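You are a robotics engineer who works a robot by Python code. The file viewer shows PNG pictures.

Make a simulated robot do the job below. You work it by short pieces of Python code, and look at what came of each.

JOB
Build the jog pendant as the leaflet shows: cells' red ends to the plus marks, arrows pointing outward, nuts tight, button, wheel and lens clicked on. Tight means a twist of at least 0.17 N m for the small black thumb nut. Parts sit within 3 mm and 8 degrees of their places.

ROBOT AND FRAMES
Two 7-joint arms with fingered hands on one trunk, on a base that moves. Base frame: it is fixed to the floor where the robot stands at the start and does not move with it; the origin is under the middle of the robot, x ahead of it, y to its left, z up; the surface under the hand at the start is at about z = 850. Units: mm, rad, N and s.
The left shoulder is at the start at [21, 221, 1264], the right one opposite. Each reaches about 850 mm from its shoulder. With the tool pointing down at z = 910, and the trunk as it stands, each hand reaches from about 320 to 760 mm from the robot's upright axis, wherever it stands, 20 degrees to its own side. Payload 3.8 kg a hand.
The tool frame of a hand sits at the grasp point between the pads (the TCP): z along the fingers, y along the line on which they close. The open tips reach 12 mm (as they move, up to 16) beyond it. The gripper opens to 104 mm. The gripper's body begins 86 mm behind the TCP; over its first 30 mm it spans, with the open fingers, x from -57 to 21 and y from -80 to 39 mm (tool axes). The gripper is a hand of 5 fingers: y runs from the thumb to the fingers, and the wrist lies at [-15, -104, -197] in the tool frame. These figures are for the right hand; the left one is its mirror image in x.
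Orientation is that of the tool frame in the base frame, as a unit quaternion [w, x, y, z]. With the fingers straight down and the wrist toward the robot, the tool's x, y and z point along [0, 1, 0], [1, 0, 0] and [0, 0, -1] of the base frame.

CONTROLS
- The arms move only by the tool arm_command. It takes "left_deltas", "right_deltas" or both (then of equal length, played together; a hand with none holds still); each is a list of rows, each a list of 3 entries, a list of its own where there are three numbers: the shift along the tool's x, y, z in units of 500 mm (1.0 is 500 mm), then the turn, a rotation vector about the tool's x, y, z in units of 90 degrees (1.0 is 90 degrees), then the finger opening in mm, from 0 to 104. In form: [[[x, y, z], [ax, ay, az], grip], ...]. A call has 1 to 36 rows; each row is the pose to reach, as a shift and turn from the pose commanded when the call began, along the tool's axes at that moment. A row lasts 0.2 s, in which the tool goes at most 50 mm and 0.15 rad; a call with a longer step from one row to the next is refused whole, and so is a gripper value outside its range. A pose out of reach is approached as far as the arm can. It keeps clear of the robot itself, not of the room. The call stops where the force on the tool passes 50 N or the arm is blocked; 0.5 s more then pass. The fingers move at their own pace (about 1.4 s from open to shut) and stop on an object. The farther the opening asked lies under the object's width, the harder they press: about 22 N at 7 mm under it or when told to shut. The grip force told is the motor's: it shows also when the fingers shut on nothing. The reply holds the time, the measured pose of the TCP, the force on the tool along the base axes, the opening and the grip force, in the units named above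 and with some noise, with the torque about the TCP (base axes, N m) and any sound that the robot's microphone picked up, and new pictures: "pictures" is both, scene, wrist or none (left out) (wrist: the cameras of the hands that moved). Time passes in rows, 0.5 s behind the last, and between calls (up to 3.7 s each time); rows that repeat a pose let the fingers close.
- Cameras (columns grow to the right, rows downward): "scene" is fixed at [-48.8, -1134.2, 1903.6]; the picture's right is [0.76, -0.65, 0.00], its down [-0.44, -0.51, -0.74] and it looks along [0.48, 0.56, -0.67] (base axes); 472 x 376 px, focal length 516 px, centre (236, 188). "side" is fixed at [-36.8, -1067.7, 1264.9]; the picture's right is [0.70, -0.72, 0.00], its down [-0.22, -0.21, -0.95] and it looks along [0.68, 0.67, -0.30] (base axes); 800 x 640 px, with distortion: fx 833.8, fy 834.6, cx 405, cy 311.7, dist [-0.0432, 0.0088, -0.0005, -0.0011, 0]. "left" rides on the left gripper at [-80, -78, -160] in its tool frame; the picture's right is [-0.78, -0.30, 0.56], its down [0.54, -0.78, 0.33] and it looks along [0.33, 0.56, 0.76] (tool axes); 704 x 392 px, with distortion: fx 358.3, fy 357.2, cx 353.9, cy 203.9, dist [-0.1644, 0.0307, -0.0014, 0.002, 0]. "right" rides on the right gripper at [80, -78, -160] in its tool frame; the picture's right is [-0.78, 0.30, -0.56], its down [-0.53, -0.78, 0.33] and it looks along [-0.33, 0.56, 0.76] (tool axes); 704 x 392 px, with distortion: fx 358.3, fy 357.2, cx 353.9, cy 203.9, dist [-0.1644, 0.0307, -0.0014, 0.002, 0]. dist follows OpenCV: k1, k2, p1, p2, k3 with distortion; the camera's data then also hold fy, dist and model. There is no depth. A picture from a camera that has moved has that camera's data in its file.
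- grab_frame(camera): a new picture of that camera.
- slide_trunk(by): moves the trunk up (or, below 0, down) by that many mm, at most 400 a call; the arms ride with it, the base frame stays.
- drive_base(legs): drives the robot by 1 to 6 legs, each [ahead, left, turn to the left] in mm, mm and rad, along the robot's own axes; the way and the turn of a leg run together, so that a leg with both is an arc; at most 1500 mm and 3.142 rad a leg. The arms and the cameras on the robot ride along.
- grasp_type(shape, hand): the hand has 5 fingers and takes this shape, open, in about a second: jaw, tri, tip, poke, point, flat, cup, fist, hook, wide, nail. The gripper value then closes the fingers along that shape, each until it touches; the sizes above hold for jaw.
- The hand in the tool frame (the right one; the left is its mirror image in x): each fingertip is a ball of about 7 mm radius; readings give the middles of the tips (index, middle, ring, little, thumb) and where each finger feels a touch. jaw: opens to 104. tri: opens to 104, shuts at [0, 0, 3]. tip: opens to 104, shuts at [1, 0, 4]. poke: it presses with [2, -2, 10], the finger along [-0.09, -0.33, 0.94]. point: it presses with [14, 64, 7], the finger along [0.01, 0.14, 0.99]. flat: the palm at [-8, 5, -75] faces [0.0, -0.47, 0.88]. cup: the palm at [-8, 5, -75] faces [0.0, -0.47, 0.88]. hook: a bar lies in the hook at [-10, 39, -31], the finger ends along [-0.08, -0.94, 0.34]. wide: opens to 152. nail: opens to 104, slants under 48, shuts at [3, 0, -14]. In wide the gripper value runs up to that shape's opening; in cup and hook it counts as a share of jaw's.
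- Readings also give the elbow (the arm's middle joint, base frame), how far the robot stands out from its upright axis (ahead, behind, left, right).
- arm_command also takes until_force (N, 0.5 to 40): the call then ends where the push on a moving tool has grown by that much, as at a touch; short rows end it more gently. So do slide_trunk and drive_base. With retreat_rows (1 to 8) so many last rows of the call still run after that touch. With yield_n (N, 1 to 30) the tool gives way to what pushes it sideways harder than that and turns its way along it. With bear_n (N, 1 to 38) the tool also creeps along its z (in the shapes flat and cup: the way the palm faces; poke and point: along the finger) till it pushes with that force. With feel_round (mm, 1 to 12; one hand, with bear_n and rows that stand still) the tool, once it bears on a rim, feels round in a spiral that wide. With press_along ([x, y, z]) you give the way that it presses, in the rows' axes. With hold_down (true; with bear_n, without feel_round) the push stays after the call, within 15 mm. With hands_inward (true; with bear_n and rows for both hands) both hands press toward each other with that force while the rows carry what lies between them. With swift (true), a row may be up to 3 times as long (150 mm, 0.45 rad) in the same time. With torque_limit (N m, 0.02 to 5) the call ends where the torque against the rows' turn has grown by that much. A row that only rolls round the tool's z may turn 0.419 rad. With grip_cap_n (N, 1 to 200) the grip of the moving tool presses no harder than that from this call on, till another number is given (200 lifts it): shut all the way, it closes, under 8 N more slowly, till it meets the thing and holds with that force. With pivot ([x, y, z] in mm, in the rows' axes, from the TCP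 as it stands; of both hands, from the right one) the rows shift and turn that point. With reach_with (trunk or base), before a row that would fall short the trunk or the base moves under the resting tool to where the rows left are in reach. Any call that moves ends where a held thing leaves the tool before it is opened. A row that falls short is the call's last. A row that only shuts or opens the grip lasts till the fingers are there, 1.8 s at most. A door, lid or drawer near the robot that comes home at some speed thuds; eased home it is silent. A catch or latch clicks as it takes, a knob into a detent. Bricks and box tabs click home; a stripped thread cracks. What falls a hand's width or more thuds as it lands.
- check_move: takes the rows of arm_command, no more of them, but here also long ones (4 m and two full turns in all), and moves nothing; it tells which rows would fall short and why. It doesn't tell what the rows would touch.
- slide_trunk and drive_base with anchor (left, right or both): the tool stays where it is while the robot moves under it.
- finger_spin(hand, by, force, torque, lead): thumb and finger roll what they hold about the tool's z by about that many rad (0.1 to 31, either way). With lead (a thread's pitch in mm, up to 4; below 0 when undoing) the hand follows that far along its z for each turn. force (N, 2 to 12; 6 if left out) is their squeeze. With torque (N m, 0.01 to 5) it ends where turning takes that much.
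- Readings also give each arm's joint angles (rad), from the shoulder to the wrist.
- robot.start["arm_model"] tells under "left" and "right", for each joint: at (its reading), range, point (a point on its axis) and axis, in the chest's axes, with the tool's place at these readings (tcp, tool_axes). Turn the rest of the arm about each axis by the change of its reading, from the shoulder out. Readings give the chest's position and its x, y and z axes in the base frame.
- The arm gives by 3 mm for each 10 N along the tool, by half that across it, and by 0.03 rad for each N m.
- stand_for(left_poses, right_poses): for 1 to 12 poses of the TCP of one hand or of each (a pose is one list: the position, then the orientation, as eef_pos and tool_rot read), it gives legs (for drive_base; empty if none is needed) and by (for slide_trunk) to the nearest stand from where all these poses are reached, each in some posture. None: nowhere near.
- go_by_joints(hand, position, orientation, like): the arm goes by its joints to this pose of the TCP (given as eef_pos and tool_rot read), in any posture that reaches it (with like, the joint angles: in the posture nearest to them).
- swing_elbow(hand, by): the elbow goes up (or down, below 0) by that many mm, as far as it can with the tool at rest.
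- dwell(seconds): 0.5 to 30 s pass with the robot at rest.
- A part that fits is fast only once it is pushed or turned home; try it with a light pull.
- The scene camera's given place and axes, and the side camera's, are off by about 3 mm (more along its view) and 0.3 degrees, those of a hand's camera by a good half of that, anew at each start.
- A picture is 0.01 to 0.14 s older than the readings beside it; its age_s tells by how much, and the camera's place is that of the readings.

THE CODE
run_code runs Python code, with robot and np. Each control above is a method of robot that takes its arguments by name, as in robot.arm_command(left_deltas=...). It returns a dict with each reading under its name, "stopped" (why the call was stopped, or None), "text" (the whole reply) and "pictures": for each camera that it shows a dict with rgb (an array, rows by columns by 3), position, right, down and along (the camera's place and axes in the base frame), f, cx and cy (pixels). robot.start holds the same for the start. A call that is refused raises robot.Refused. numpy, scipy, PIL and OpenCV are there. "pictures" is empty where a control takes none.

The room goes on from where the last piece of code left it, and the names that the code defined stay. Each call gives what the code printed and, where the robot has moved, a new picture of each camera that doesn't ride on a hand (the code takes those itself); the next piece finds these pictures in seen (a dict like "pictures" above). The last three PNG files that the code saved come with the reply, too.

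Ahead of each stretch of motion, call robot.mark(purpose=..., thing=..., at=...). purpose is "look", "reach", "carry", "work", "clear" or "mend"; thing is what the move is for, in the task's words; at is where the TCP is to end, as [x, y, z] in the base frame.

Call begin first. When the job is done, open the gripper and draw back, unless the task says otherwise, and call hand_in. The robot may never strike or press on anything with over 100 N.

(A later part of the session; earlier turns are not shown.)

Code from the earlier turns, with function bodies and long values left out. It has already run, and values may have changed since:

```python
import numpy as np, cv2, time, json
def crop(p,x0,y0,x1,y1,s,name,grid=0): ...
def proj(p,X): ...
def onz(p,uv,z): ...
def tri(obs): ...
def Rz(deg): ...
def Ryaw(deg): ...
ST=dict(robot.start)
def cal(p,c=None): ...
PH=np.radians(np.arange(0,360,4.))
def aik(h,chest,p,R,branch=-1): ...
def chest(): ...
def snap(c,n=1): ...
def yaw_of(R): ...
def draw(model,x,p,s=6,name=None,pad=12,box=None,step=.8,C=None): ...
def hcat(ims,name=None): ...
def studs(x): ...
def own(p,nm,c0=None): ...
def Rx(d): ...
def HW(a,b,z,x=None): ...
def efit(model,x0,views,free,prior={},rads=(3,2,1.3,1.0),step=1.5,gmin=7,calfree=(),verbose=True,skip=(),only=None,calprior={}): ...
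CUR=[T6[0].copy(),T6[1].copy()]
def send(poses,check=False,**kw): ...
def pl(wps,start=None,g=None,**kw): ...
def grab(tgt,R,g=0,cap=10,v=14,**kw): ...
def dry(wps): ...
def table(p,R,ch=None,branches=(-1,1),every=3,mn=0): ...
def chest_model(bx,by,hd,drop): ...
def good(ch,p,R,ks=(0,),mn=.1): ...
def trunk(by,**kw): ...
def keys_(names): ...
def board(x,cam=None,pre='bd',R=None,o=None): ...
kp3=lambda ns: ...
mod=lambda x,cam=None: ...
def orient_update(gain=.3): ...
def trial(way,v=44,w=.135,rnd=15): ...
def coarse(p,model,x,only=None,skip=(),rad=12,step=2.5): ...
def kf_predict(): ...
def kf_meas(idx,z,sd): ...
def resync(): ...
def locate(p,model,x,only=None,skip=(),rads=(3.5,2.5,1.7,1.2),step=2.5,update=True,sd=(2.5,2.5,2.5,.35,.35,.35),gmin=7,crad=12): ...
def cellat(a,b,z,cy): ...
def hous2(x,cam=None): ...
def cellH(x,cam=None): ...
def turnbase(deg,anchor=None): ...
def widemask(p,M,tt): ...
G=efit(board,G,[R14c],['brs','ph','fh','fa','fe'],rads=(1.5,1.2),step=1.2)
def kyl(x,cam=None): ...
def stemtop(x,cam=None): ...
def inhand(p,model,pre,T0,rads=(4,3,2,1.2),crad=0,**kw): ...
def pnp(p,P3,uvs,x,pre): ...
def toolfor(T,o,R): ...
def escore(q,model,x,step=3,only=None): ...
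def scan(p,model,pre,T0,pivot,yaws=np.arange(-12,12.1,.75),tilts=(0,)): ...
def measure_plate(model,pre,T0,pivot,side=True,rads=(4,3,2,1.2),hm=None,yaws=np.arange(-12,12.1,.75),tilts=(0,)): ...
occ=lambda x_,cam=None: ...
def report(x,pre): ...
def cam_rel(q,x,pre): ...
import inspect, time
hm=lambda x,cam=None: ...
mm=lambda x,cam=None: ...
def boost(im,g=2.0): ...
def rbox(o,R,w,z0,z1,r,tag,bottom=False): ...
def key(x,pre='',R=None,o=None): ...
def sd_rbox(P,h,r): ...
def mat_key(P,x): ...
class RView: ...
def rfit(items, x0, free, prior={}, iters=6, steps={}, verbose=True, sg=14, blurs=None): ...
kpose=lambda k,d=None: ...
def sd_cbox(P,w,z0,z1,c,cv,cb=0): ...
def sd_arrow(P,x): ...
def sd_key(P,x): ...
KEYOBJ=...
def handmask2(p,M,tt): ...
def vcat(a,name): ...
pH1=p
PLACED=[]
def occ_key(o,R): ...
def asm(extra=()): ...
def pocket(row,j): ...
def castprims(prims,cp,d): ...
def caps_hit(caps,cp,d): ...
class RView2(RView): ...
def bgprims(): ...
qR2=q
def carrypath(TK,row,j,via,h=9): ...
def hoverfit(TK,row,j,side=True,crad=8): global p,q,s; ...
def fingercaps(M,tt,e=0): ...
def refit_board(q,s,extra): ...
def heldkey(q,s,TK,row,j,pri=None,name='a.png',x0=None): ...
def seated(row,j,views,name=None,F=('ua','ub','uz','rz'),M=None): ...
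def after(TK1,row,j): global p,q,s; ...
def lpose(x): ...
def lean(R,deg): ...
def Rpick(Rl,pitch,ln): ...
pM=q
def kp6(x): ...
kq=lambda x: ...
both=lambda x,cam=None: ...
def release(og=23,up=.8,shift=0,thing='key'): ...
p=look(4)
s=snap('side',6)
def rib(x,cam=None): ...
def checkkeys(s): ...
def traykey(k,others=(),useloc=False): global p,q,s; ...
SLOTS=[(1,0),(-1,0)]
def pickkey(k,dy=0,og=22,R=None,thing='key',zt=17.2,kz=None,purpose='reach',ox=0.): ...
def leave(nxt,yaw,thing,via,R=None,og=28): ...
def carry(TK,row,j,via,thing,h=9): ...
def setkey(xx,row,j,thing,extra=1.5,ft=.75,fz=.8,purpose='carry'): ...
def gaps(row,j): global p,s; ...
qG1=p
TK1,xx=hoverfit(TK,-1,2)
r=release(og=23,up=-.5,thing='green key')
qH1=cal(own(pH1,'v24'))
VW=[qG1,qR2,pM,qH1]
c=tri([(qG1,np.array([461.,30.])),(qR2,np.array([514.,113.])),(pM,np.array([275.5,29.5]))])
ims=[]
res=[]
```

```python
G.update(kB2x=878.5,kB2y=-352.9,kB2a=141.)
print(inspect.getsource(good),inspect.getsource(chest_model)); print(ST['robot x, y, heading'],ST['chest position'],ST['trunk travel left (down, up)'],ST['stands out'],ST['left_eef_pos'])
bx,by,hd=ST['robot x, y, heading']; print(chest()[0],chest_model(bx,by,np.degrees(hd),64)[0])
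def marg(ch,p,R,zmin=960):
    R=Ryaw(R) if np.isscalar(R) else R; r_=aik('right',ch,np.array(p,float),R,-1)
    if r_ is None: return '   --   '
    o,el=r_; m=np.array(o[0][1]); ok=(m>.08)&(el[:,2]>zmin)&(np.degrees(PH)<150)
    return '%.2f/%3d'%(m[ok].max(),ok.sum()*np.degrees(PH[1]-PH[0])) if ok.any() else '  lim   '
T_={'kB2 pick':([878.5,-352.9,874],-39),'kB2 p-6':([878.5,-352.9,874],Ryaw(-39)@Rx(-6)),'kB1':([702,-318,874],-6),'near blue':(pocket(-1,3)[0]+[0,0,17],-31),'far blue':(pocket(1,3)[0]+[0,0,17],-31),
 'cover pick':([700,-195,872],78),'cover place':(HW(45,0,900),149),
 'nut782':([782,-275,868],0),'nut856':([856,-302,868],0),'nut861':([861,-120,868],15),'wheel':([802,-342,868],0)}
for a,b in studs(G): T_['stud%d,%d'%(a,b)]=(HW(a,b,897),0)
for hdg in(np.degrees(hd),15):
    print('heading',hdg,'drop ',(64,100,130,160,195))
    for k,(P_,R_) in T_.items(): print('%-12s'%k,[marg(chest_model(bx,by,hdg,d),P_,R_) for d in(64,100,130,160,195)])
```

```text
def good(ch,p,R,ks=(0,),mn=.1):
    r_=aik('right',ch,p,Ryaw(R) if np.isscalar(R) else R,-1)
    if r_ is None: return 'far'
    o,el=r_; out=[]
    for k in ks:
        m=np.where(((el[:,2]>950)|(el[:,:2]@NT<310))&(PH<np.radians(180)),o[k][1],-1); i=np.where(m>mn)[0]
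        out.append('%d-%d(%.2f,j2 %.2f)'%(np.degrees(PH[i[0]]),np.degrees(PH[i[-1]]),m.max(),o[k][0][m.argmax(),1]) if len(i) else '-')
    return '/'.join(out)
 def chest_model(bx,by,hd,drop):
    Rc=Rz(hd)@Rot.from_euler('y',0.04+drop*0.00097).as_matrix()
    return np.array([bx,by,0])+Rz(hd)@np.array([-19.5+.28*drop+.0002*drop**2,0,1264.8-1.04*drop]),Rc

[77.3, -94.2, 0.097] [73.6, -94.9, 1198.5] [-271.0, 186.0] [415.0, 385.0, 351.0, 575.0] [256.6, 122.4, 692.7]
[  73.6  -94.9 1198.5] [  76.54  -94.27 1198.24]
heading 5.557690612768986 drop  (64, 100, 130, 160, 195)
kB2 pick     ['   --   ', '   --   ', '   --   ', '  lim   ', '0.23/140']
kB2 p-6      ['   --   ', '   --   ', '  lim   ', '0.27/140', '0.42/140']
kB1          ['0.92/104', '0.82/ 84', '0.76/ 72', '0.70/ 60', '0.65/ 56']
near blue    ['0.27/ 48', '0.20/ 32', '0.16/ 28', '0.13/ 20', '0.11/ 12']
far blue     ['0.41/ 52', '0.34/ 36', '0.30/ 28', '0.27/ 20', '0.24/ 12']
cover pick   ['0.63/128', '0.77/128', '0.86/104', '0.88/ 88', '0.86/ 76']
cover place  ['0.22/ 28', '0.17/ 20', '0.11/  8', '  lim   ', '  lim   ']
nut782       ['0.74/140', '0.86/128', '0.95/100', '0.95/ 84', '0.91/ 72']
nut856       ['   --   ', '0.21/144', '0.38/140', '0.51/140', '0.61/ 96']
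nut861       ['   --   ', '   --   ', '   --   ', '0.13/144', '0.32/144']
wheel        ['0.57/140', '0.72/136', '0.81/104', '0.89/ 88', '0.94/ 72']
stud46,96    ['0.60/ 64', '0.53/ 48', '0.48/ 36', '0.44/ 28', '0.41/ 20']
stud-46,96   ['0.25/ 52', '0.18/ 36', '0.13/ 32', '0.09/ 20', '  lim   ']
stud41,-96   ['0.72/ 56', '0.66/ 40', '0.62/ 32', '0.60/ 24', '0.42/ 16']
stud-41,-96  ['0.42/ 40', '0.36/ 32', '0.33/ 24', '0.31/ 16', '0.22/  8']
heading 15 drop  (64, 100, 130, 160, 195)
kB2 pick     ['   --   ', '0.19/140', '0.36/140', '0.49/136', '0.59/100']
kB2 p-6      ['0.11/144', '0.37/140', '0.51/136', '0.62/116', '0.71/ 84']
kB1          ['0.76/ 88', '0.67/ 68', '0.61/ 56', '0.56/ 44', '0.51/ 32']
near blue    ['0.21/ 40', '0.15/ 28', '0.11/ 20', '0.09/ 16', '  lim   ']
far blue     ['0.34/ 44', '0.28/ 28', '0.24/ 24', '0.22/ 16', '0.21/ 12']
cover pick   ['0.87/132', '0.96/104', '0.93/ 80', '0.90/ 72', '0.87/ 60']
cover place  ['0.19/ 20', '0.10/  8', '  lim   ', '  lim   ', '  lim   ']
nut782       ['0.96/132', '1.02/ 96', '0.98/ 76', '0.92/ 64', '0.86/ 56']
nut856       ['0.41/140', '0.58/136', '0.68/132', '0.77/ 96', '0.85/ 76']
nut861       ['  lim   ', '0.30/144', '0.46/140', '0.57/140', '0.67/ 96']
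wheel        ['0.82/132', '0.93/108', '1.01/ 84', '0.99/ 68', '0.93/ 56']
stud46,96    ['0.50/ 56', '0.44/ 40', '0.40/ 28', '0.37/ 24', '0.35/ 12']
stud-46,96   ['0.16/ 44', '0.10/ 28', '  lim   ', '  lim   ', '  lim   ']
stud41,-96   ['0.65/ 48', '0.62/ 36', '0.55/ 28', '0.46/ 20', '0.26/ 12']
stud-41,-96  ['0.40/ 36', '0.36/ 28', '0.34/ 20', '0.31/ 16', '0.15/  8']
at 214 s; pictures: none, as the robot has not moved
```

```python
def rng(ch,p,R,mn=.05):
    R=Ryaw(R) if np.isscalar(R) else R; r_=aik('right',ch,np.array(p,float),R,-1)
    if r_ is None: return '--'
    o,el=r_; out=[]
    for k in(0,1):
        m=np.array(o[k][1]); ok=(m>mn)&(np.degrees(PH)<200); i=np.where(ok)[0]
        out.append('%d-%d m%.2f elz %d-%d'%(np.degrees(PH[i[0]]),np.degrees(PH[i[-1]]),m[ok].max(),el[i[0],2],el[i[-1],2]) if len(i) else '-')
    return ' | '.join(out)
for d in(64,150,175):
    ch=chest_model(bx,by,np.degrees(hd),d); print('drop',d)
    for nm_,P_,R_ in[('kB1',[702,-318,874],-6),('via',[620,-400,950],-20),('far blue',pocket(1,3)[0]+[0,0,17],-31),('far hi',pocket(1,3)[0]+[0,0,60],-31),('near blue',pocket(-1,3)[0]+[0,0,17],Ryaw(-31)@Rx(-6)),('near0',pocket(-1,3)[0]+[0,0,17],-31),('near hi',pocket(-1,3)[0]+[0,0,60],Ryaw(-31)@Rx(-6)),('kB2',[878.5,-352.9,874],Ryaw(-39)@Rx(-4))]: print('  %-10s'%nm_,rng(ch,P_,R_))
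A_=onz(pM,np.array([[210,68.5],[261,31]]),864.4); print(A_)
x=dict(G,rbx=A_[0,0],rby=A_[0,1],rba=-12.,rbz=864.4,rbl=108.,rbw=2.7)
x=efit(rib,x,[pM,qG1,qR2,qH1],['rbx','rby','rba','rbl'],rads=(4,3,2,1.2),prior=dict(rba=1)); RIB2=x
hcat([draw(rib,x,pM,s=7,box=[195,10,300,80]),draw(rib,x,qG1,s=6,box=[425,10,500,110])],'a.png')
e=np.array([x['rbx'],x['rby'],864.4])+Rz(x['rba'])@[x['rbl'],0,0]; ok_,Rk=kpose('kB2')(G); print(e,'rib end in key frame',Rk.T@(e-ok_),'dir',Rk.T@Rz(x['rba'])[:,0])
```

```text
drop 64
  kB1        0-128 m0.92 elz 945-1258 | 128-136 m0.11 elz 1258-1278
  via        0-108 m0.52 elz 933-1248 | 100-148 m0.52 elz 1216-1378
  far blue   0-196 m0.41 elz 909-1384 | 72-164 m0.41 elz 1077-1384
  far hi     0-196 m0.37 elz 917-1412 | 52-160 m0.37 elz 1014-1407
  near blue  0-196 m0.22 elz 901-1389 | 52-164 m0.22 elz 996-1389
  near0      0-196 m0.27 elz 903-1394 | 52-164 m0.27 elz 999-1394
  near hi    0-196 m0.17 elz 903-1421 | 48-156 m0.17 elz 991-1408
  kB2        --
drop 150
  kB1        0-119 m0.72 elz 866-1199 | 104-140 m0.34 elz 1142-1258
  via        32-96 m0.42 elz 908-1146 | 92-144 m0.42 elz 1129-1322
  far blue   0-196 m0.28 elz 834-1351 | 52-148 m0.28 elz 935-1321
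  far hi     24-80 m0.28 elz 875-1069 | 52-140 m0.28 elz 953-1315
  near blue  0-196 m0.07 elz 816-1360 | 48-144 m0.07 elz 908-1318
  near0      8-80 m0.14 elz 826-1050 | 44-144 m0.14 elz 901-1319
  near hi    16-76 m0.07 elz 842-1041 | 44-132 m0.07 elz 909-1294
  kB2        0-140 m0.13 elz 1032-1122 | -
drop 175
  kB1        0-119 m0.67 elz 845-1186 | 100-140 m0.39 elz 1112-1247
  via        40-96 m0.40 elz 914-1130 | 88-144 m0.40 elz 1096-1305
  far blue   16-80 m0.25 elz 826-1035 | 52-144 m0.25 elz 918-1295
  far hi     32-76 m0.27 elz 878-1035 | 56-136 m0.27 elz 953-1285
  near blue  - | -
  near0      24-80 m0.12 elz 829-1033 | 48-136 m0.12 elz 897-1278
  near hi    28-76 m0.06 elz 849-1024 | 48-128 m0.06 elz 907-1260
  kB2        0-140 m0.28 elz 995-1126 | -
[[ 748.37 -314.89  864.4 ]
 [ 864.15 -337.43  864.4 ]]
rbx=748.05(0.45) rby=-314.21(0.20) rba=-11.96(0.21) rbl=107.66(0.68) [v29 n=101 e=0.32] [v41 n=100 e=0.39] [v26 n=50 e=0.24] [v24 n=74 e=0.36]
[ 853.37 -336.51  864.4 ] rib end in key frame [29.84  3.07  7.7 ] dir [-0.89 -0.45  0.  ]
at 214 s; pictures: a.png
```

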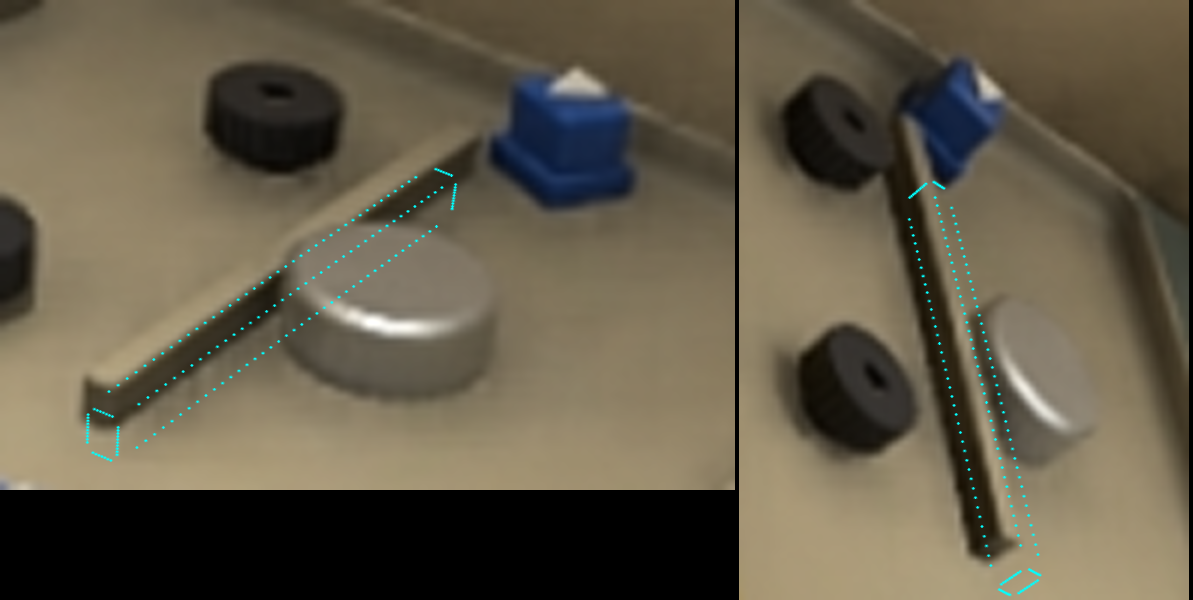

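```python
A_=tri([(pM,np.array([209.,64.5])),(qG1,np.array([466.5,100.5]))])[0]; print(A_)
x=dict(G,rbx=A_[0],rby=A_[1],rba=-12.,rbz=864.4,rbl=108.,rbw=2.7)
x=efit(rib,x,[pM,qG1,qR2,qH1],['rbx','rby','rba','rbl'],rads=(4,3,2,1.2),prior=dict(rba=1)); RIB2=x
hcat([draw(rib,x,pM,s=7,box=[195,10,300,80]),draw(rib,x,qG1,s=6,box=[425,10,500,110])],'a.png')
e=np.array([x['rbx'],x['rby'],864.4])+Rz(x['rba'])@[x['rbl'],0,0]; ok_,Rk=kpose('kB2')(G); print(e,'rib end in key frame',Rk.T@(e-ok_),'dir',Rk.T@Rz(x['rba'])[:,0])
def best(ch,p,R,zmin=975):
    R=Ryaw(R) if np.isscalar(R) else R; r_=aik('right',ch,np.array(p,float),R,-1)
    if r_ is None: return -1
    o,el=r_; m=np.maximum(o[0][1],o[1][1]); ok=(el[:,2]>zmin)&(np.degrees(PH)<150); return float(m[ok].max()) if ok.any() else -1
TT={'kB2':([878.5,-352.9,874],-39),'kB2hi':([878.5,-352.9,901],-39),'nblue':(pocket(-1,3)[0]+[0,0,17],-31),'nbluehi':(pocket(-1,3)[0]+[0,0,50],-31),'cov149':(HW(0,5,905),149),'cov114':(HW(0,-2,905),114),'nut861':([861,-120,868],15),'stud-46':(HW(-46,96,897),30),'stud-41':(HW(-41,-96,897),10)}
print(list(TT))
for hdg in(5.5,12,16,20,24):
    for d in(64,90,120,150,180):
        ch=chest_model(bx,by,hdg,d); print(hdg,d,np.round([best(ch,*v) for v in TT.values()],2))
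```

```text
[ 756.96 -309.74  861.31]
rbx=755.18(0.20) rby=-310.10(0.14) rba=-11.90(0.16) rbl=97.52(1.01) [v29 n=120 e=0.14] [v41 n=140 e=0.14] [v26 n=79 e=0.20] [v24 n=114 e=0.24]
[ 850.6 -330.2  864.4] rib end in key frame [35.96 -0.08  7.7 ] dir [-0.89 -0.46  0.  ]
['kB2', 'kB2hi', 'nblue', 'nbluehi', 'cov149', 'cov114', 'nut861', 'stud-46', 'stud-41']
5.5 64 [-1.   -1.    0.27  0.24  0.25  0.4  -1.    0.41  0.48]
5.5 90 [-1.   -1.    0.22  0.2   0.34  0.44 -1.    0.36  0.45]
5.5 120 [-1.   -1.    0.17  0.16  0.33  0.4  -1.    0.31  0.41]
5.5 150 [-1.   -1.    0.14  0.14  0.31  0.36  0.04  0.27  0.34]
5.5 180 [0.15 0.13 0.11 0.13 0.27 0.33 0.25 0.24 0.24]
12 64 [-1.   -1.    0.22  0.19  0.36  0.47 -1.    0.35  0.47]
12 90 [-1.   -0.15  0.18  0.15  0.35  0.44  0.01  0.3   0.43]
12 120 [0.16 0.2  0.13 0.12 0.32 0.41 0.27 0.26 0.41]
12 150 [0.33 0.34 0.1  0.11 0.3  0.38 0.42 0.22 0.27]
12 180 [0.45 0.45 0.09 0.1  0.28 0.34 0.53 0.2  0.18]
16 64 [-1.   -0.01  0.2   0.17  0.36  0.47  0.06  0.32  0.47]
16 90 [0.17 0.23 0.16 0.13 0.34 0.45 0.29 0.27 0.44]
16 120 [0.36 0.38 0.12 0.11 0.33 0.42 0.45 0.23 0.39]
16 150 [0.48 0.49 0.09 0.09 0.31 0.38 0.57 0.2  0.24]
16 180 [0.58 0.57 0.08 0.09 0.27 0.33 0.66 0.19 0.15]
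20 64 [0.19 0.26 0.19 0.15 0.35 0.48 0.31 0.3  0.47]
20 90 [0.36 0.4  0.14 0.12 0.34 0.46 0.46 0.25 0.43]
20 120 [0.49 0.52 0.11 0.1  0.33 0.42 0.59 0.22 0.36]
20 150 [0.6  0.6  0.09 0.09 0.29 0.37 0.69 0.19 0.22]
20 180 [0.68 0.67 0.08 0.09 0.25 0.32 0.77 0.18 0.14]
24 64 [0.36 0.42 0.18 0.14 0.35 0.49 0.47 0.28 0.49]
24 90 [0.49 0.53 0.14 0.11 0.34 0.46 0.59 0.24 0.41]
24 120 [0.6  0.62 0.11 0.09 0.31 0.41 0.7  0.21 0.34]
24 150 [0.69 0.7  0.09 0.09 0.28 0.36 0.79 0.19 0.2 ]
24 180 [0.72 0.69 0.08 0.1  0.25 0.32 0.86 0.18 0.12]
at 214 s; pictures: a.png
```

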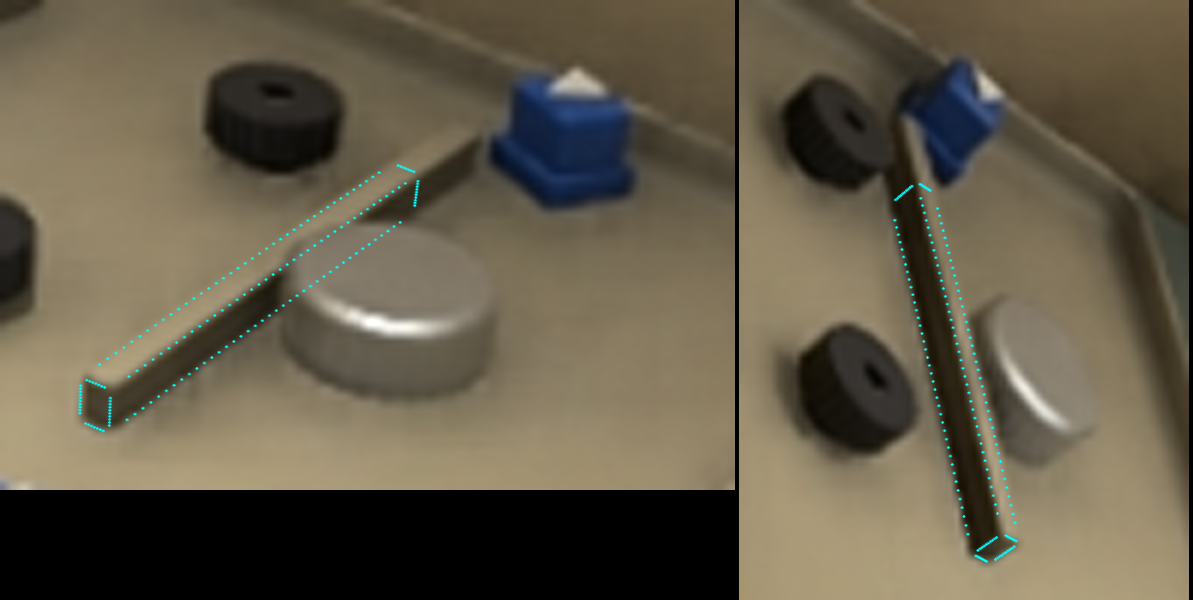

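```python
r=leave([702,-317.8,901],-6.5,'blue key',[([600,-420,948],-20)])
traykey('kB1',useloc=True); qB1=p; checkkeys(s)
```

```text
t 216.9 stopped: None | pos [702.0, -315.9, 901.2] F [0.0, -0.2, -0.2] T [0.01, 0.02, 0.02] w 25.9 gf 0.1 | q [1.286, 0.96, -1.349, 1.611, 0.822, -1.093, 1.0] elbow [333.9, -516.2, 1131.4]
   > right joints allow a turn about the tool's z of: [1.92, -1.92]
   aim [ 702.  -317.8  901. ] cam-aim [ 1.25 -1.12 -0.59] eef-aim [0.  1.9 0.2] turn [-0.    0.08 -0.01] 12 rows; tips [0.4, 21.2, 4.0] [0.4, -21.7, 3.8]
 [v44 n=312 e=0.27]
   cal v44 [-0.21 -0.82  1.11  0.15 -0.15  0.08] sd [0.33 0.43 0.31 0.09 0.09 0.08]
   true-aim [ 1.55  0.73 -0.9 ] turn [ 0.2  -0.08  0.07]
dx=-1.00(0.07) dy=-0.23(0.09) dz=0.18(0.19) kB1a=-6.76(0.34) | e [3.8] it 4
dx=-1.04(0.07) dy=-0.19(0.09) dz=0.27(0.17) kB1a=-6.75(0.32) | e [3.8] it 1
ua=0.59(0.05) uz=0.92(0.04) rz=0.13(0.54) | e [11.] it 3
ua=0.26(0.05) uz=1.15(0.04) rz=0.46(0.43) | e [10.9] it 3
ua=-0.04(0.03) uz=0.34(0.03) rz=0.09(0.30) | e [10.8] it 1
ua=0.60(0.03) uz=0.29(0.03) rz=0.44(0.29) | e [10.5] it 0
ua=0.27(0.06) uz=0.82(0.05) rz=-1.15(0.50) | e [6.] it 3
ua=-0.36(0.06) uz=0.44(0.04) rz=0.27(0.52) | e [6.6] it 3
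at 217 s; pictures: scene, side, b.png, a.png
```

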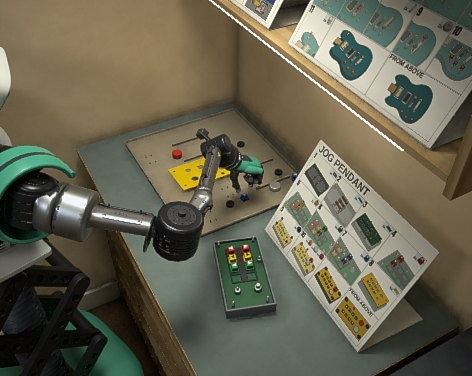

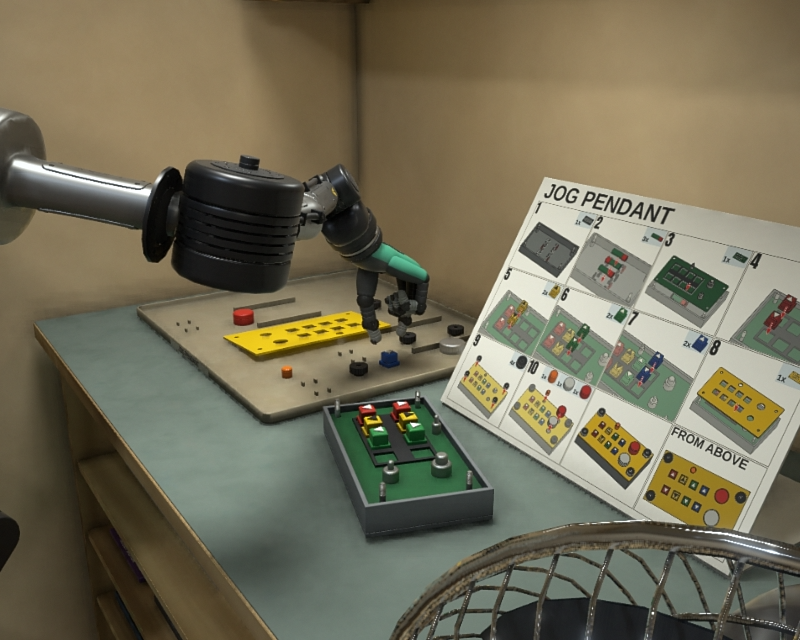

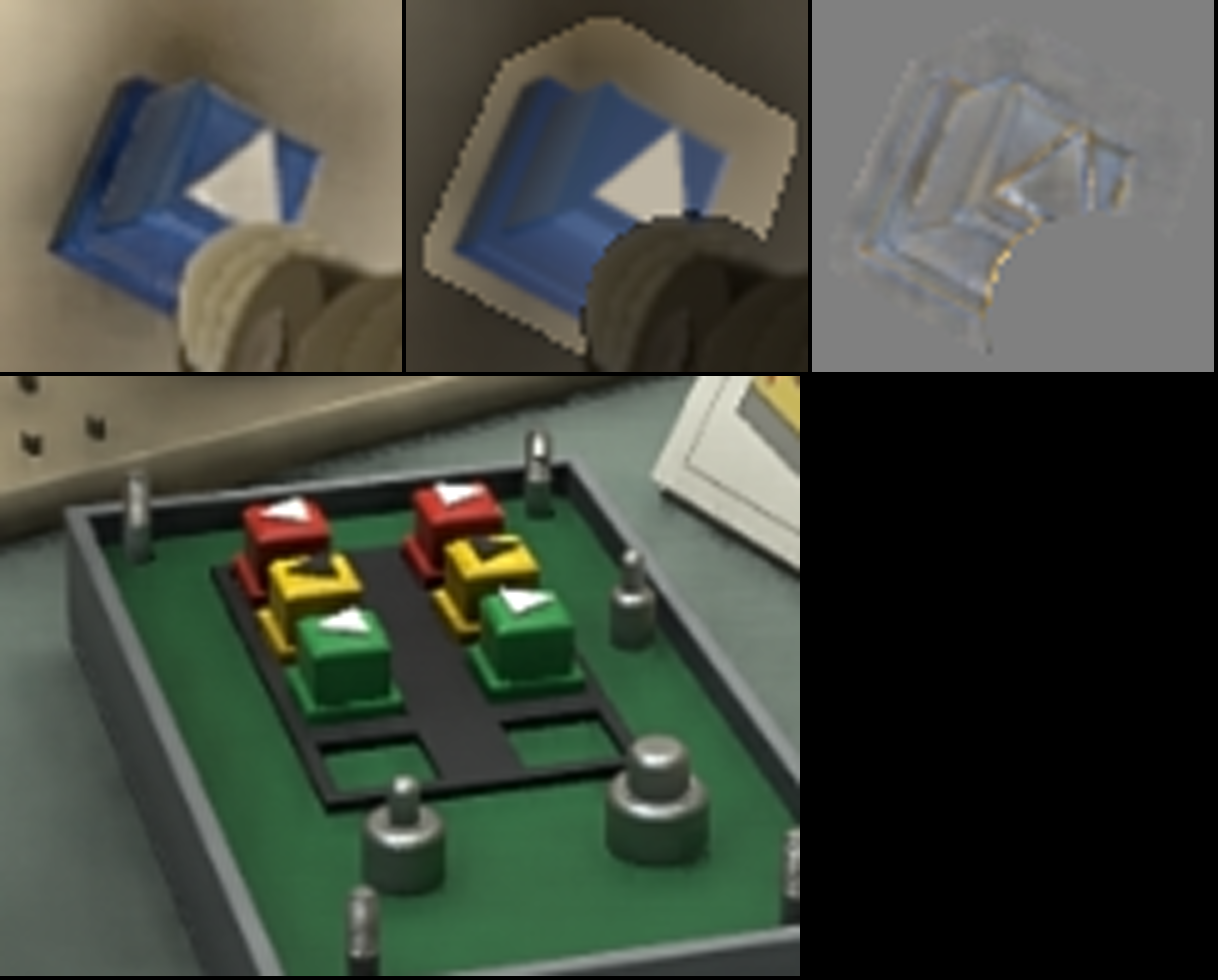

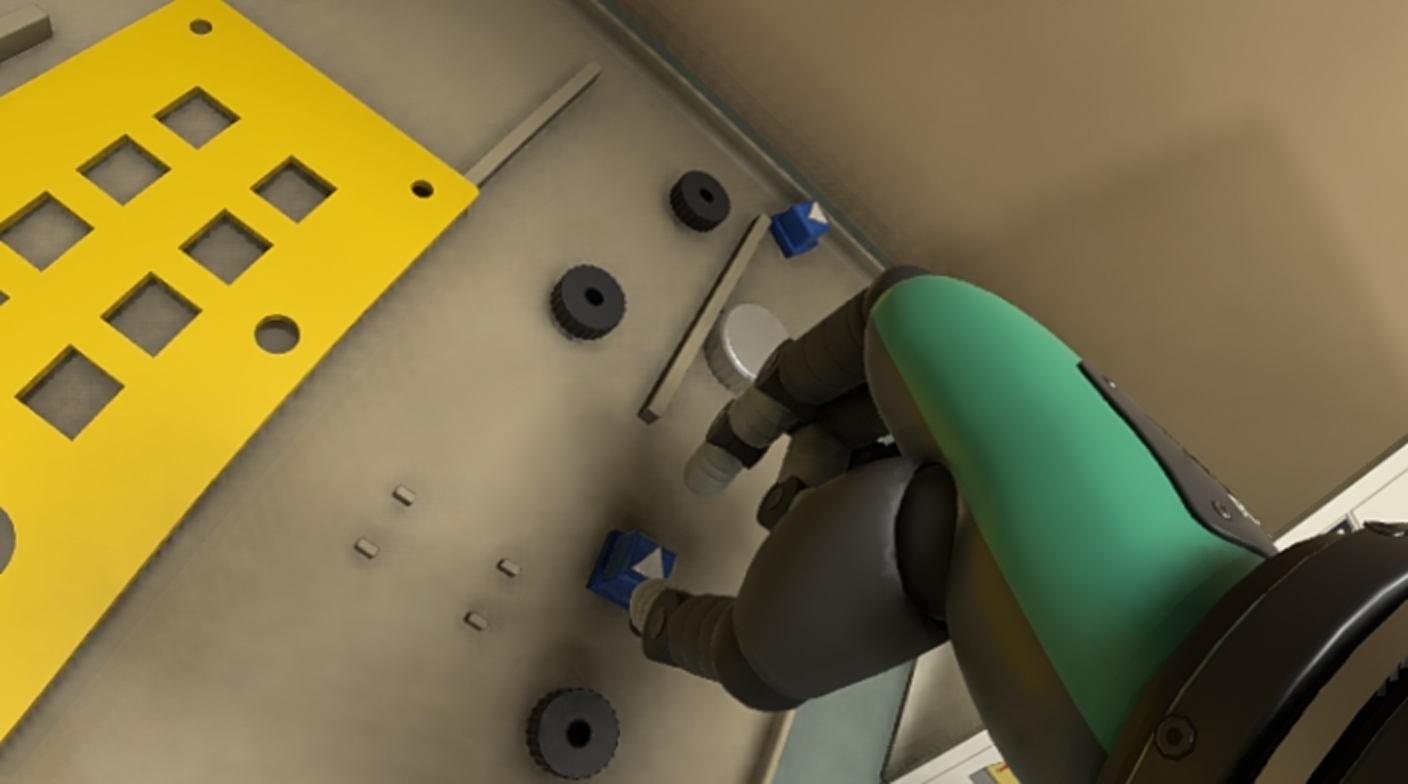

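```python
TK=pickkey('kB1',thing='blue key',zt=17.3); resync()
r=carry(TK,1,3,[([680,-335,935],-10),([585,-450,952],-24)],'blue key',h=11)
TK1,xx=hoverfit(TK,1,3)
```

```text
t 219.5 stopped: None | pos [698.6, -318.0, 875.3] F [-0.1, 0.0, 0.4] T [0.0, -0.04, -0.01] w 11.4 gf 12.0 | q [1.241, 0.953, -1.36, 1.597, 0.78, -1.047, 1.028] elbow [333.6, -514.3, 1122.5]
   > right_mean force: [-0.13, -0.02, 0.09]
   > right_touch: [[1.3, 6.2, 4.1], -, -, -, [0.9, -7.9, 3.5]]
   > right joints allow a turn about the tool's z of: [1.92, -1.745]
   aim [ 702.3  -318.23  874.  ] cam-aim [-1.71 -0.4   0.65] eef-aim [-3.7   0.23  1.3 ] turn [ 0.07 -0.05  0.24] 7 rows; tips [1.1, 10.5, 4.2] [-0.8, -14.7, 3.1]
t 222.2 stopped: None | pos [508.7, -557.4, 905.3] F [-0.5, -0.3, 0.3] T [-0.01, 0.0, 0.04] w 10.6 gf 12.5 | q [1.175, 1.855, -1.442, 2.122, 0.845, -0.897, 1.26] elbow [116.4, -602.6, 1222.0]
   > right_touch: [[0.6, 6.8, 3.7], -, -, -, [0.8, -8.9, 2.8]]
   > right joints allow a turn about the tool's z of: [2.094, -0.524]
   aim [ 512.05 -557.88  904.47] cam-aim [-2.3  -0.24  1.59] eef-aim [-3.35  0.48  0.83] turn [-0.08 -0.02  0.14] 11 rows; tips [1.5, 10.9, 3.9] [1.4, -13.1, 4.2]
 [v45 n=357 e=0.25]
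   cal v45 [ 0.64  0.49 -0.9  -0.09 -0.01 -0.15] sd [0.54 0.35 0.17 0.09 0.15 0.06]
   true-aim [-1.15 -0.08  0.85] turn [-0.02  0.16  0.06]
   expected {'ua': -1.86, 'ub': -1.34, 'uz': 12.35, 'ra': -0.12, 'rb': 0.13, 'rz': 0.05}
ua=-2.34(0.07) ub=-2.62(0.06) uz=11.81(0.04) ra=-0.02(0.22) rb=3.56(0.22) rz=-1.36(0.22) | e [6.  4.9] it 4
ua=-2.33(0.08) ub=-2.65(0.06) uz=11.83(0.05) ra=-0.14(0.23) rb=3.45(0.25) rz=-1.39(0.25) | e [5.5 4.8] it 2
   in tool [ 0.39 -0.9  16.62]
at 222 s; pictures: scene, side, b.png, a.png
```

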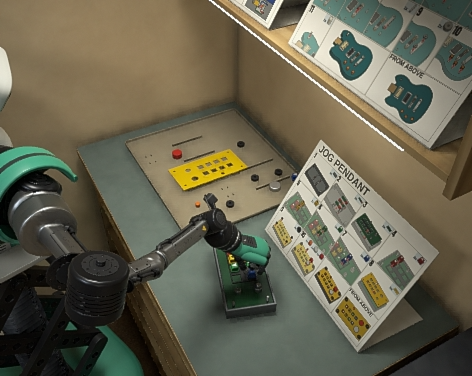

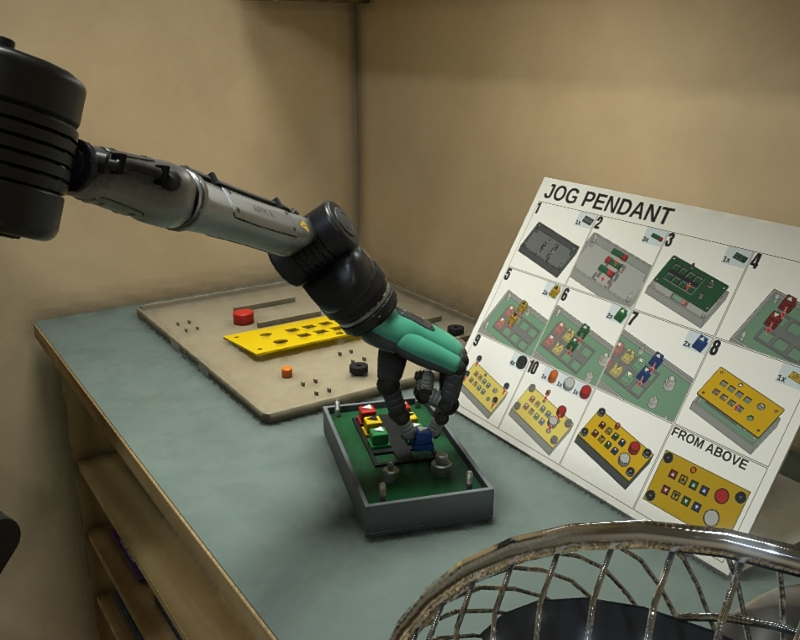

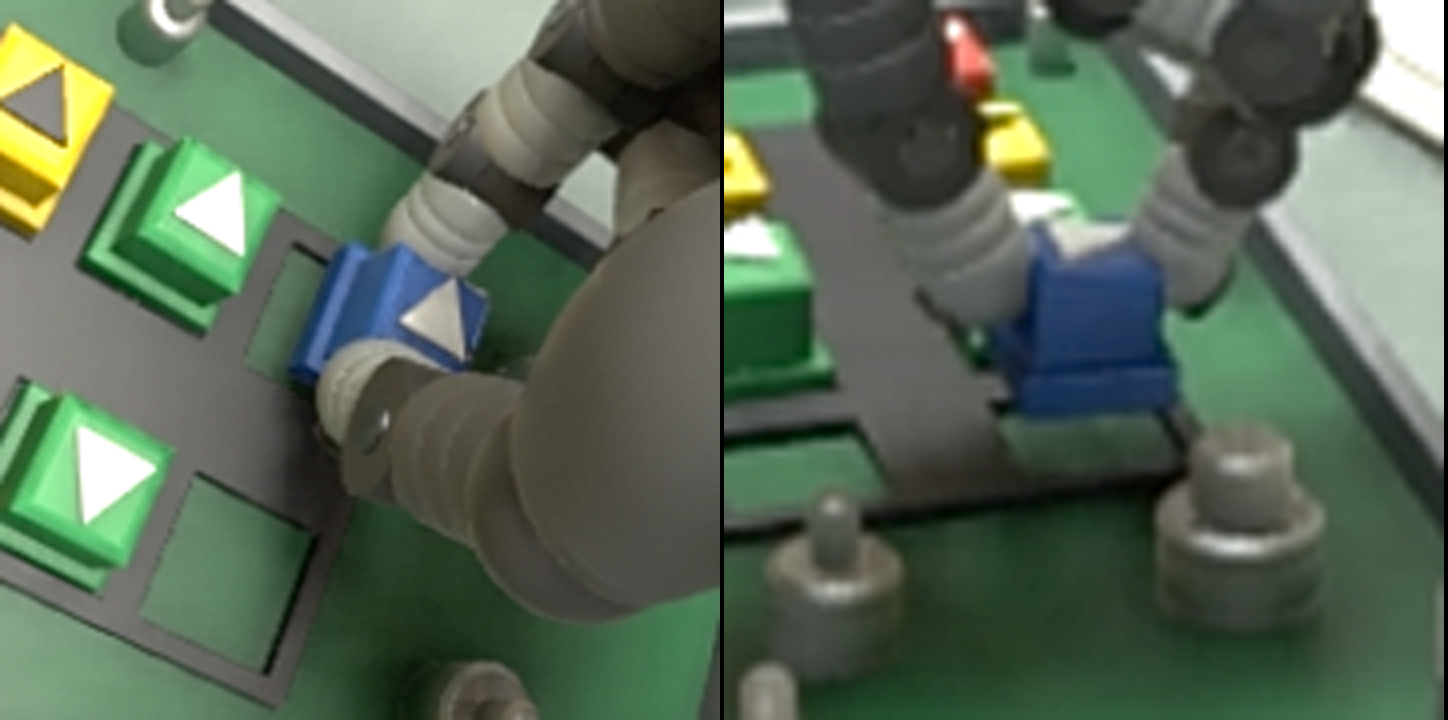

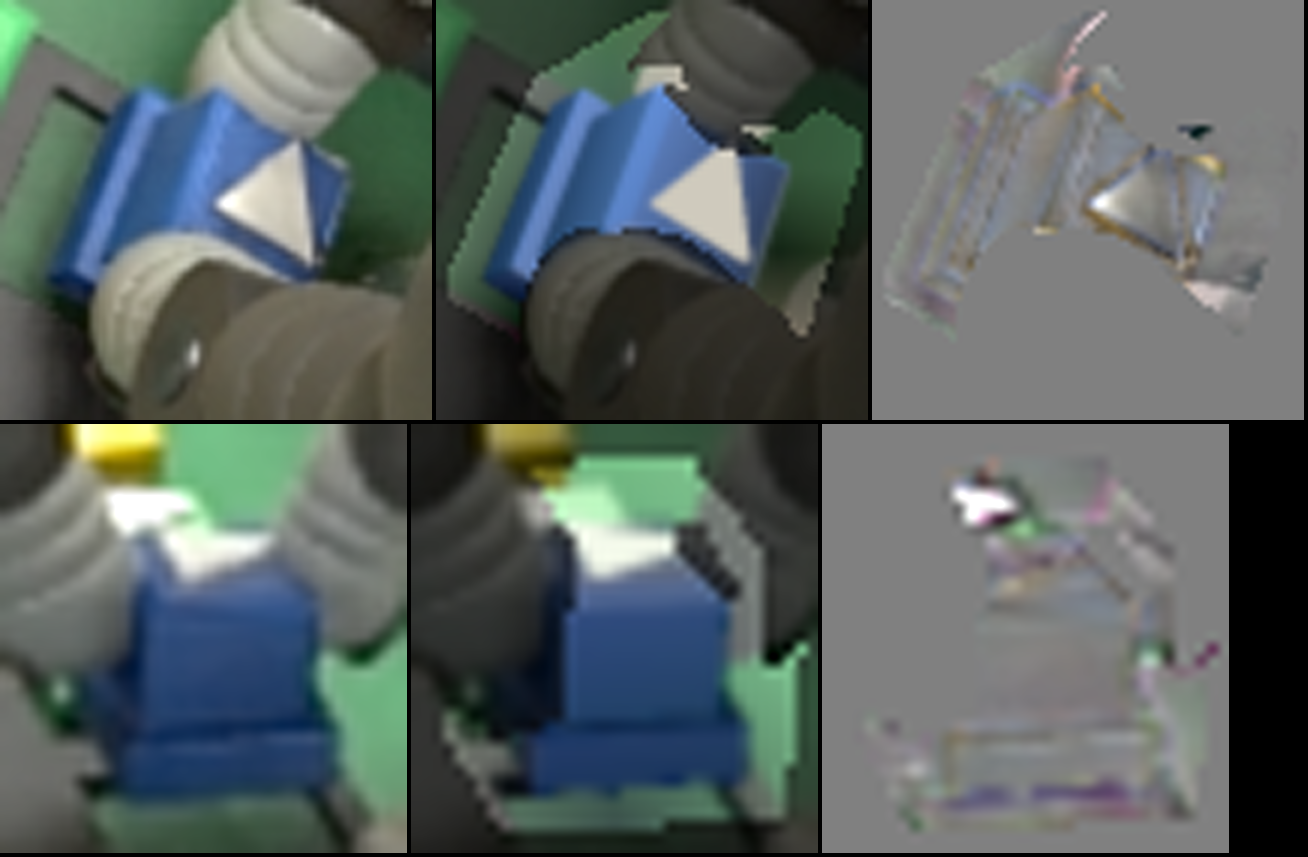

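```python
r,tp=setkey(xx,1,3,'blue key',ft=.7,fz=.8,extra=1.0)
TK2,x2=after(TK1,1,3)
```

```text
t 224.1 stopped: stopped in row 7 (right hand): the force on the tool changed by as much as was asked; the commanded pose now lies on the row's line, as far along as the tool got | pos [512.6, -555.6, 896.2] F [0.5, -0.1, 1.2] T [0.02, 0.02, 0.03] w 10.4 gf 12.0 | q [1.159, 1.848, -1.478, 2.129, 0.733, -0.853, 1.335] elbow [119.4, -601.6, 1220.3]
   > right_touch: [[1.1, 6.7, 4.4], -, -, -, [0.7, -9.0, 2.5]]
   > right joints allow a turn about the tool's z of: [2.094, -0.524]
   > stopped in row 7 (right hand): the force on the tool changed by as much as was asked; the commanded pose now lies on the row's line, as far along as the tool got
   aim [ 512.57 -556.65  893.01] cam-aim [-0.24  0.51  3.  ] eef-aim [0.03 1.05 3.19] turn [-0.19 -0.11  0.11] 7 rows; tips [1.5, 10.9, 3.9] [1.4, -13.1, 4.2]
   planned seat [ 512.57 -556.65  894.01]
 [v46 n=334 e=0.27]
   cal v46 [-1.39  0.54  0.74  0.03  0.27 -0.08] sd [0.55 0.31 0.15 0.09 0.16 0.06]
   true-aim [-0.08 -0.12 -0.98] turn [-0.28 -0.   -0.02]
   expected {'ua': 0.07, 'ub': -0.19, 'uz': 1.11, 'ra': -0.19, 'rb': 0.77, 'rz': -0.38}
ua=-0.13(0.09) ub=-0.45(0.06) uz=1.12(0.05) ra=-0.64(0.23) rb=1.59(0.28) rz=-0.08(0.26) | e [4.8 5.8] it 4
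ua=-0.21(0.11) ub=-0.44(0.07) uz=1.08(0.05) ra=-0.47(0.27) rb=1.84(0.34) rz=-0.27(0.29) | e [4.7 5.6] it 1
   in tool [ 0.15 -1.18 16.64]
at 224 s; pictures: scene, side, b.png, a.png
```

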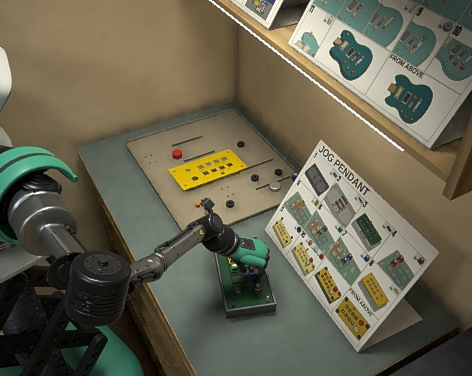

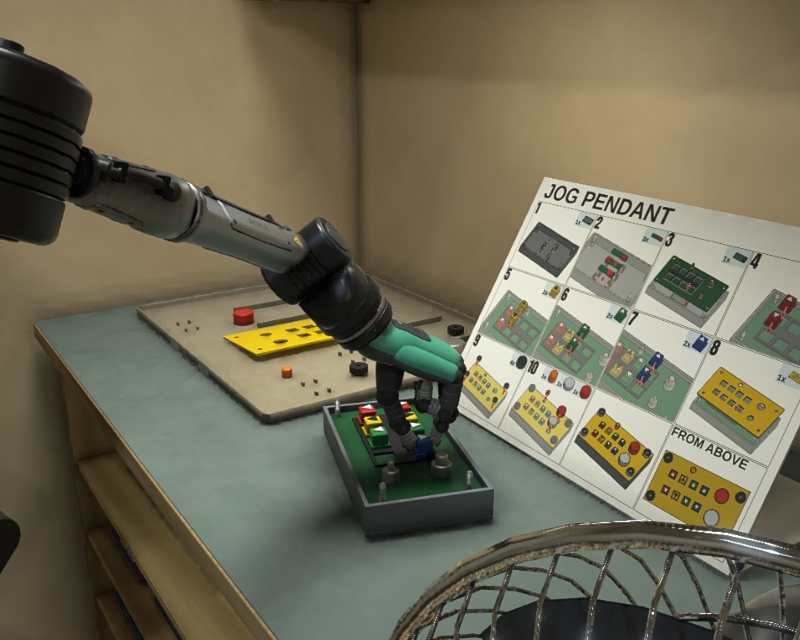

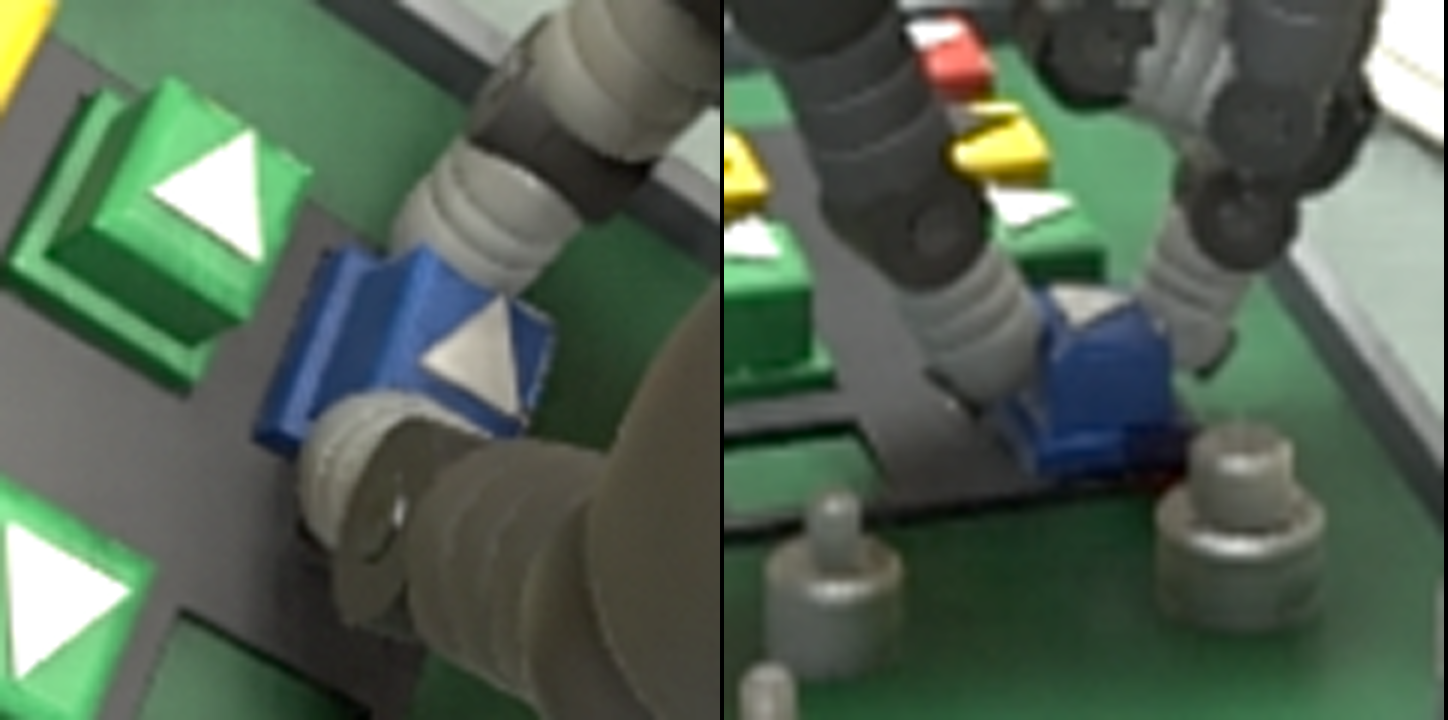

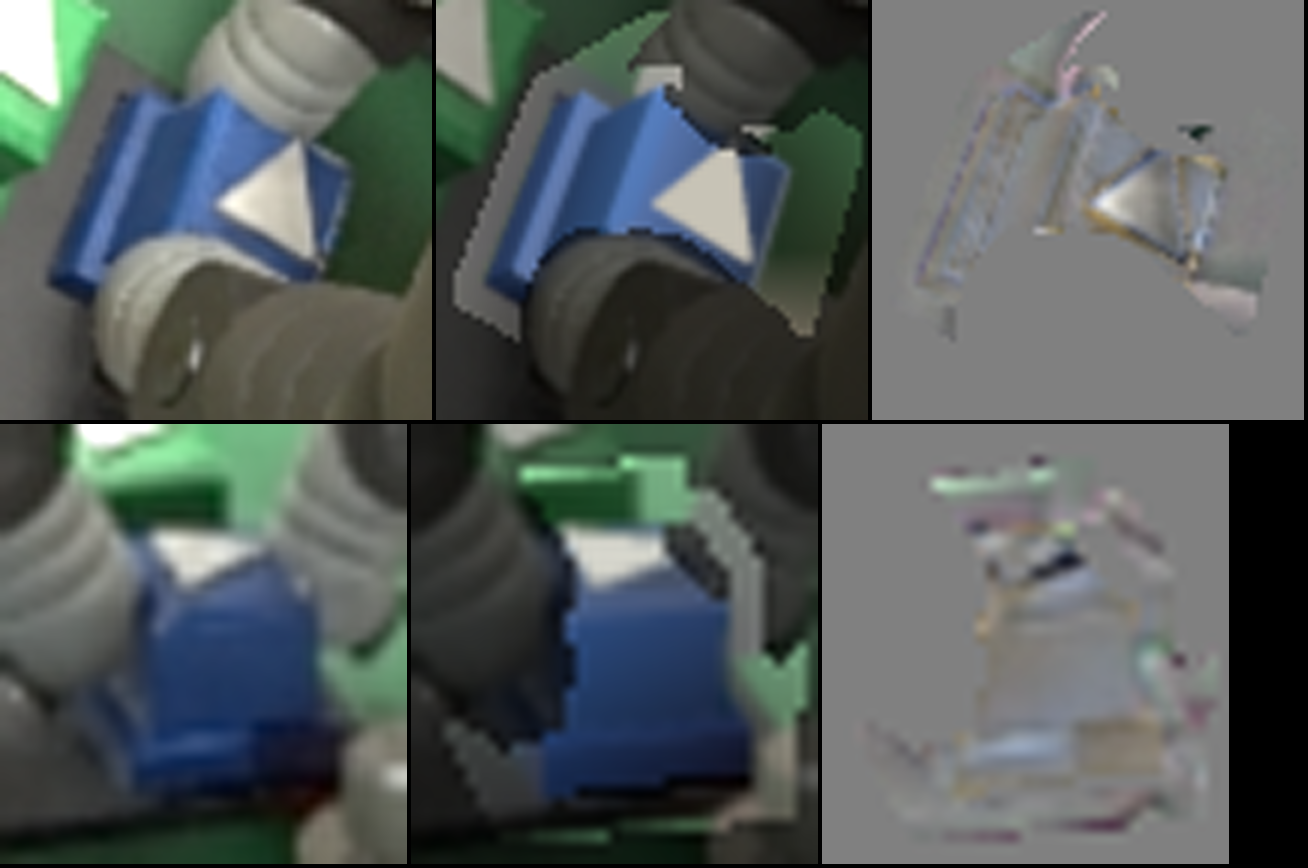

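```python
r=release(og=24,up=-.2,thing='blue key')
assert not r.get('right_touch')
PLACED.append(pocket(1,3)); SLOTS.append((1,3))
P0=CUR[0].copy(); R0=CUR[1].copy()
robot.mark(purpose='reach',thing='blue key',at=[878,-353,874])
ps=[(P0+[0,0,5],R0,24),(P0+[0,0,14],R0,24),(P0+[0,0,28],R0,24)]
ps+=pl([(P0+[0,4,44],R0,28),([510,-525,955],-42,28)],start=(ps[-1][0],R0),g=28,v=30)
r=send(ps,check=True)
r=turnbase(17.5)
s=snap('side',8); crop(s,310,380,470,500,5,'b.png'); checkkeys(s)
print(CUR[0],yaw_of(CUR[1]))
ps=pl([([760,-355,945],-36,28),([870,-350,917],-39,28),([878.5,-352.9,901],-39,28)],rnd=12)
print(len(ps),dry([(a,b) for a,b,_ in ps]))
```

```text
t 225.8 stopped: None | pos [511.6, -555.8, 895.3] F [0.6, 0.2, 0.2] T [0.03, 0.01, 0.0] w 23.2 gf 0.1 | q [1.159, 1.848, -1.478, 2.129, 0.731, -0.853, 1.337] elbow [119.4, -601.6, 1220.3]
   > right joints allow a turn about the tool's z of: [2.094, -0.524]
   aim [ 512.48 -556.77  894.92] cam-aim [ 0.68 -0.99 -0.3 ] eef-aim [-0.88  0.97  0.38] turn [-0.11 -0.08  0.16] 2 rows; tips [0.4, 19.3, 4.0] [0.4, -19.6, 3.3]
   touch None
t 227.7 stopped: None | pos [509.7, -523.0, 954.9] F [0.1, -0.2, -0.2] T [0.0, -0.04, 0.0] w 26.7 gf 0.1 | q [1.215, 1.806, -1.302, 2.234, 0.89, -1.234, 1.452] elbow [128.5, -601.8, 1216.3]
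   > right joints allow a turn about the tool's z of: [1.047, -4.014]
   aim [ 510. -525.  955.] cam-aim [-1.56 -0.36  0.18] eef-aim [-0.3  2.  -0.1] turn [-0.09 -0.09 -0.01] 7 rows; tips [0.8, 20.9, 4.1] [-0.7, -21.8, 3.3]
t 229.0 stopped: None | pos [618.1, -373.5, 954.1] F [0.8, 0.4, -0.2] T [-0.03, 0.04, 0.02] w 26.7 gf 0.1 | q [1.215, 1.806, -1.302, 2.232, 0.89, -1.236, 1.45] elbow [278.9, -563.0, 1217.1]
   base [78.7, -92.9, 0.403] chest [  74.1  -96.4 1196. ] turn [-0.22 -0.    0.14] left [182.0, 165.4, 694.3] [0.5, 0.3, 0.4] [431.0, 370.0, 351.0, 577.0]
ua=0.53(0.05) uz=0.97(0.04) rz=0.57(0.53) | e [11.4] it 2
ua=0.27(0.05) uz=1.09(0.04) rz=0.33(0.44) | e [11.3] it 3
ua=-0.01(0.04) uz=0.33(0.03) rz=-0.21(0.36) | e [11.1] it 3
ua=0.59(0.04) uz=0.28(0.03) rz=0.79(0.30) | e [12.] it 1
ua=0.18(0.05) uz=1.15(0.04) rz=-1.32(0.55) | e [7.8] it 2
ua=-0.36(0.05) uz=0.44(0.04) rz=0.09(0.50) | e [6.7] it 3
ua=0.49(0.05) uz=0.70(0.04) rz=0.89(0.43) | e [7.] it 3
[ 618.61 -374.5   955.01] -24.461040577421052
9 every row is in reach
at 229 s; pictures: scene, side, b.png
```

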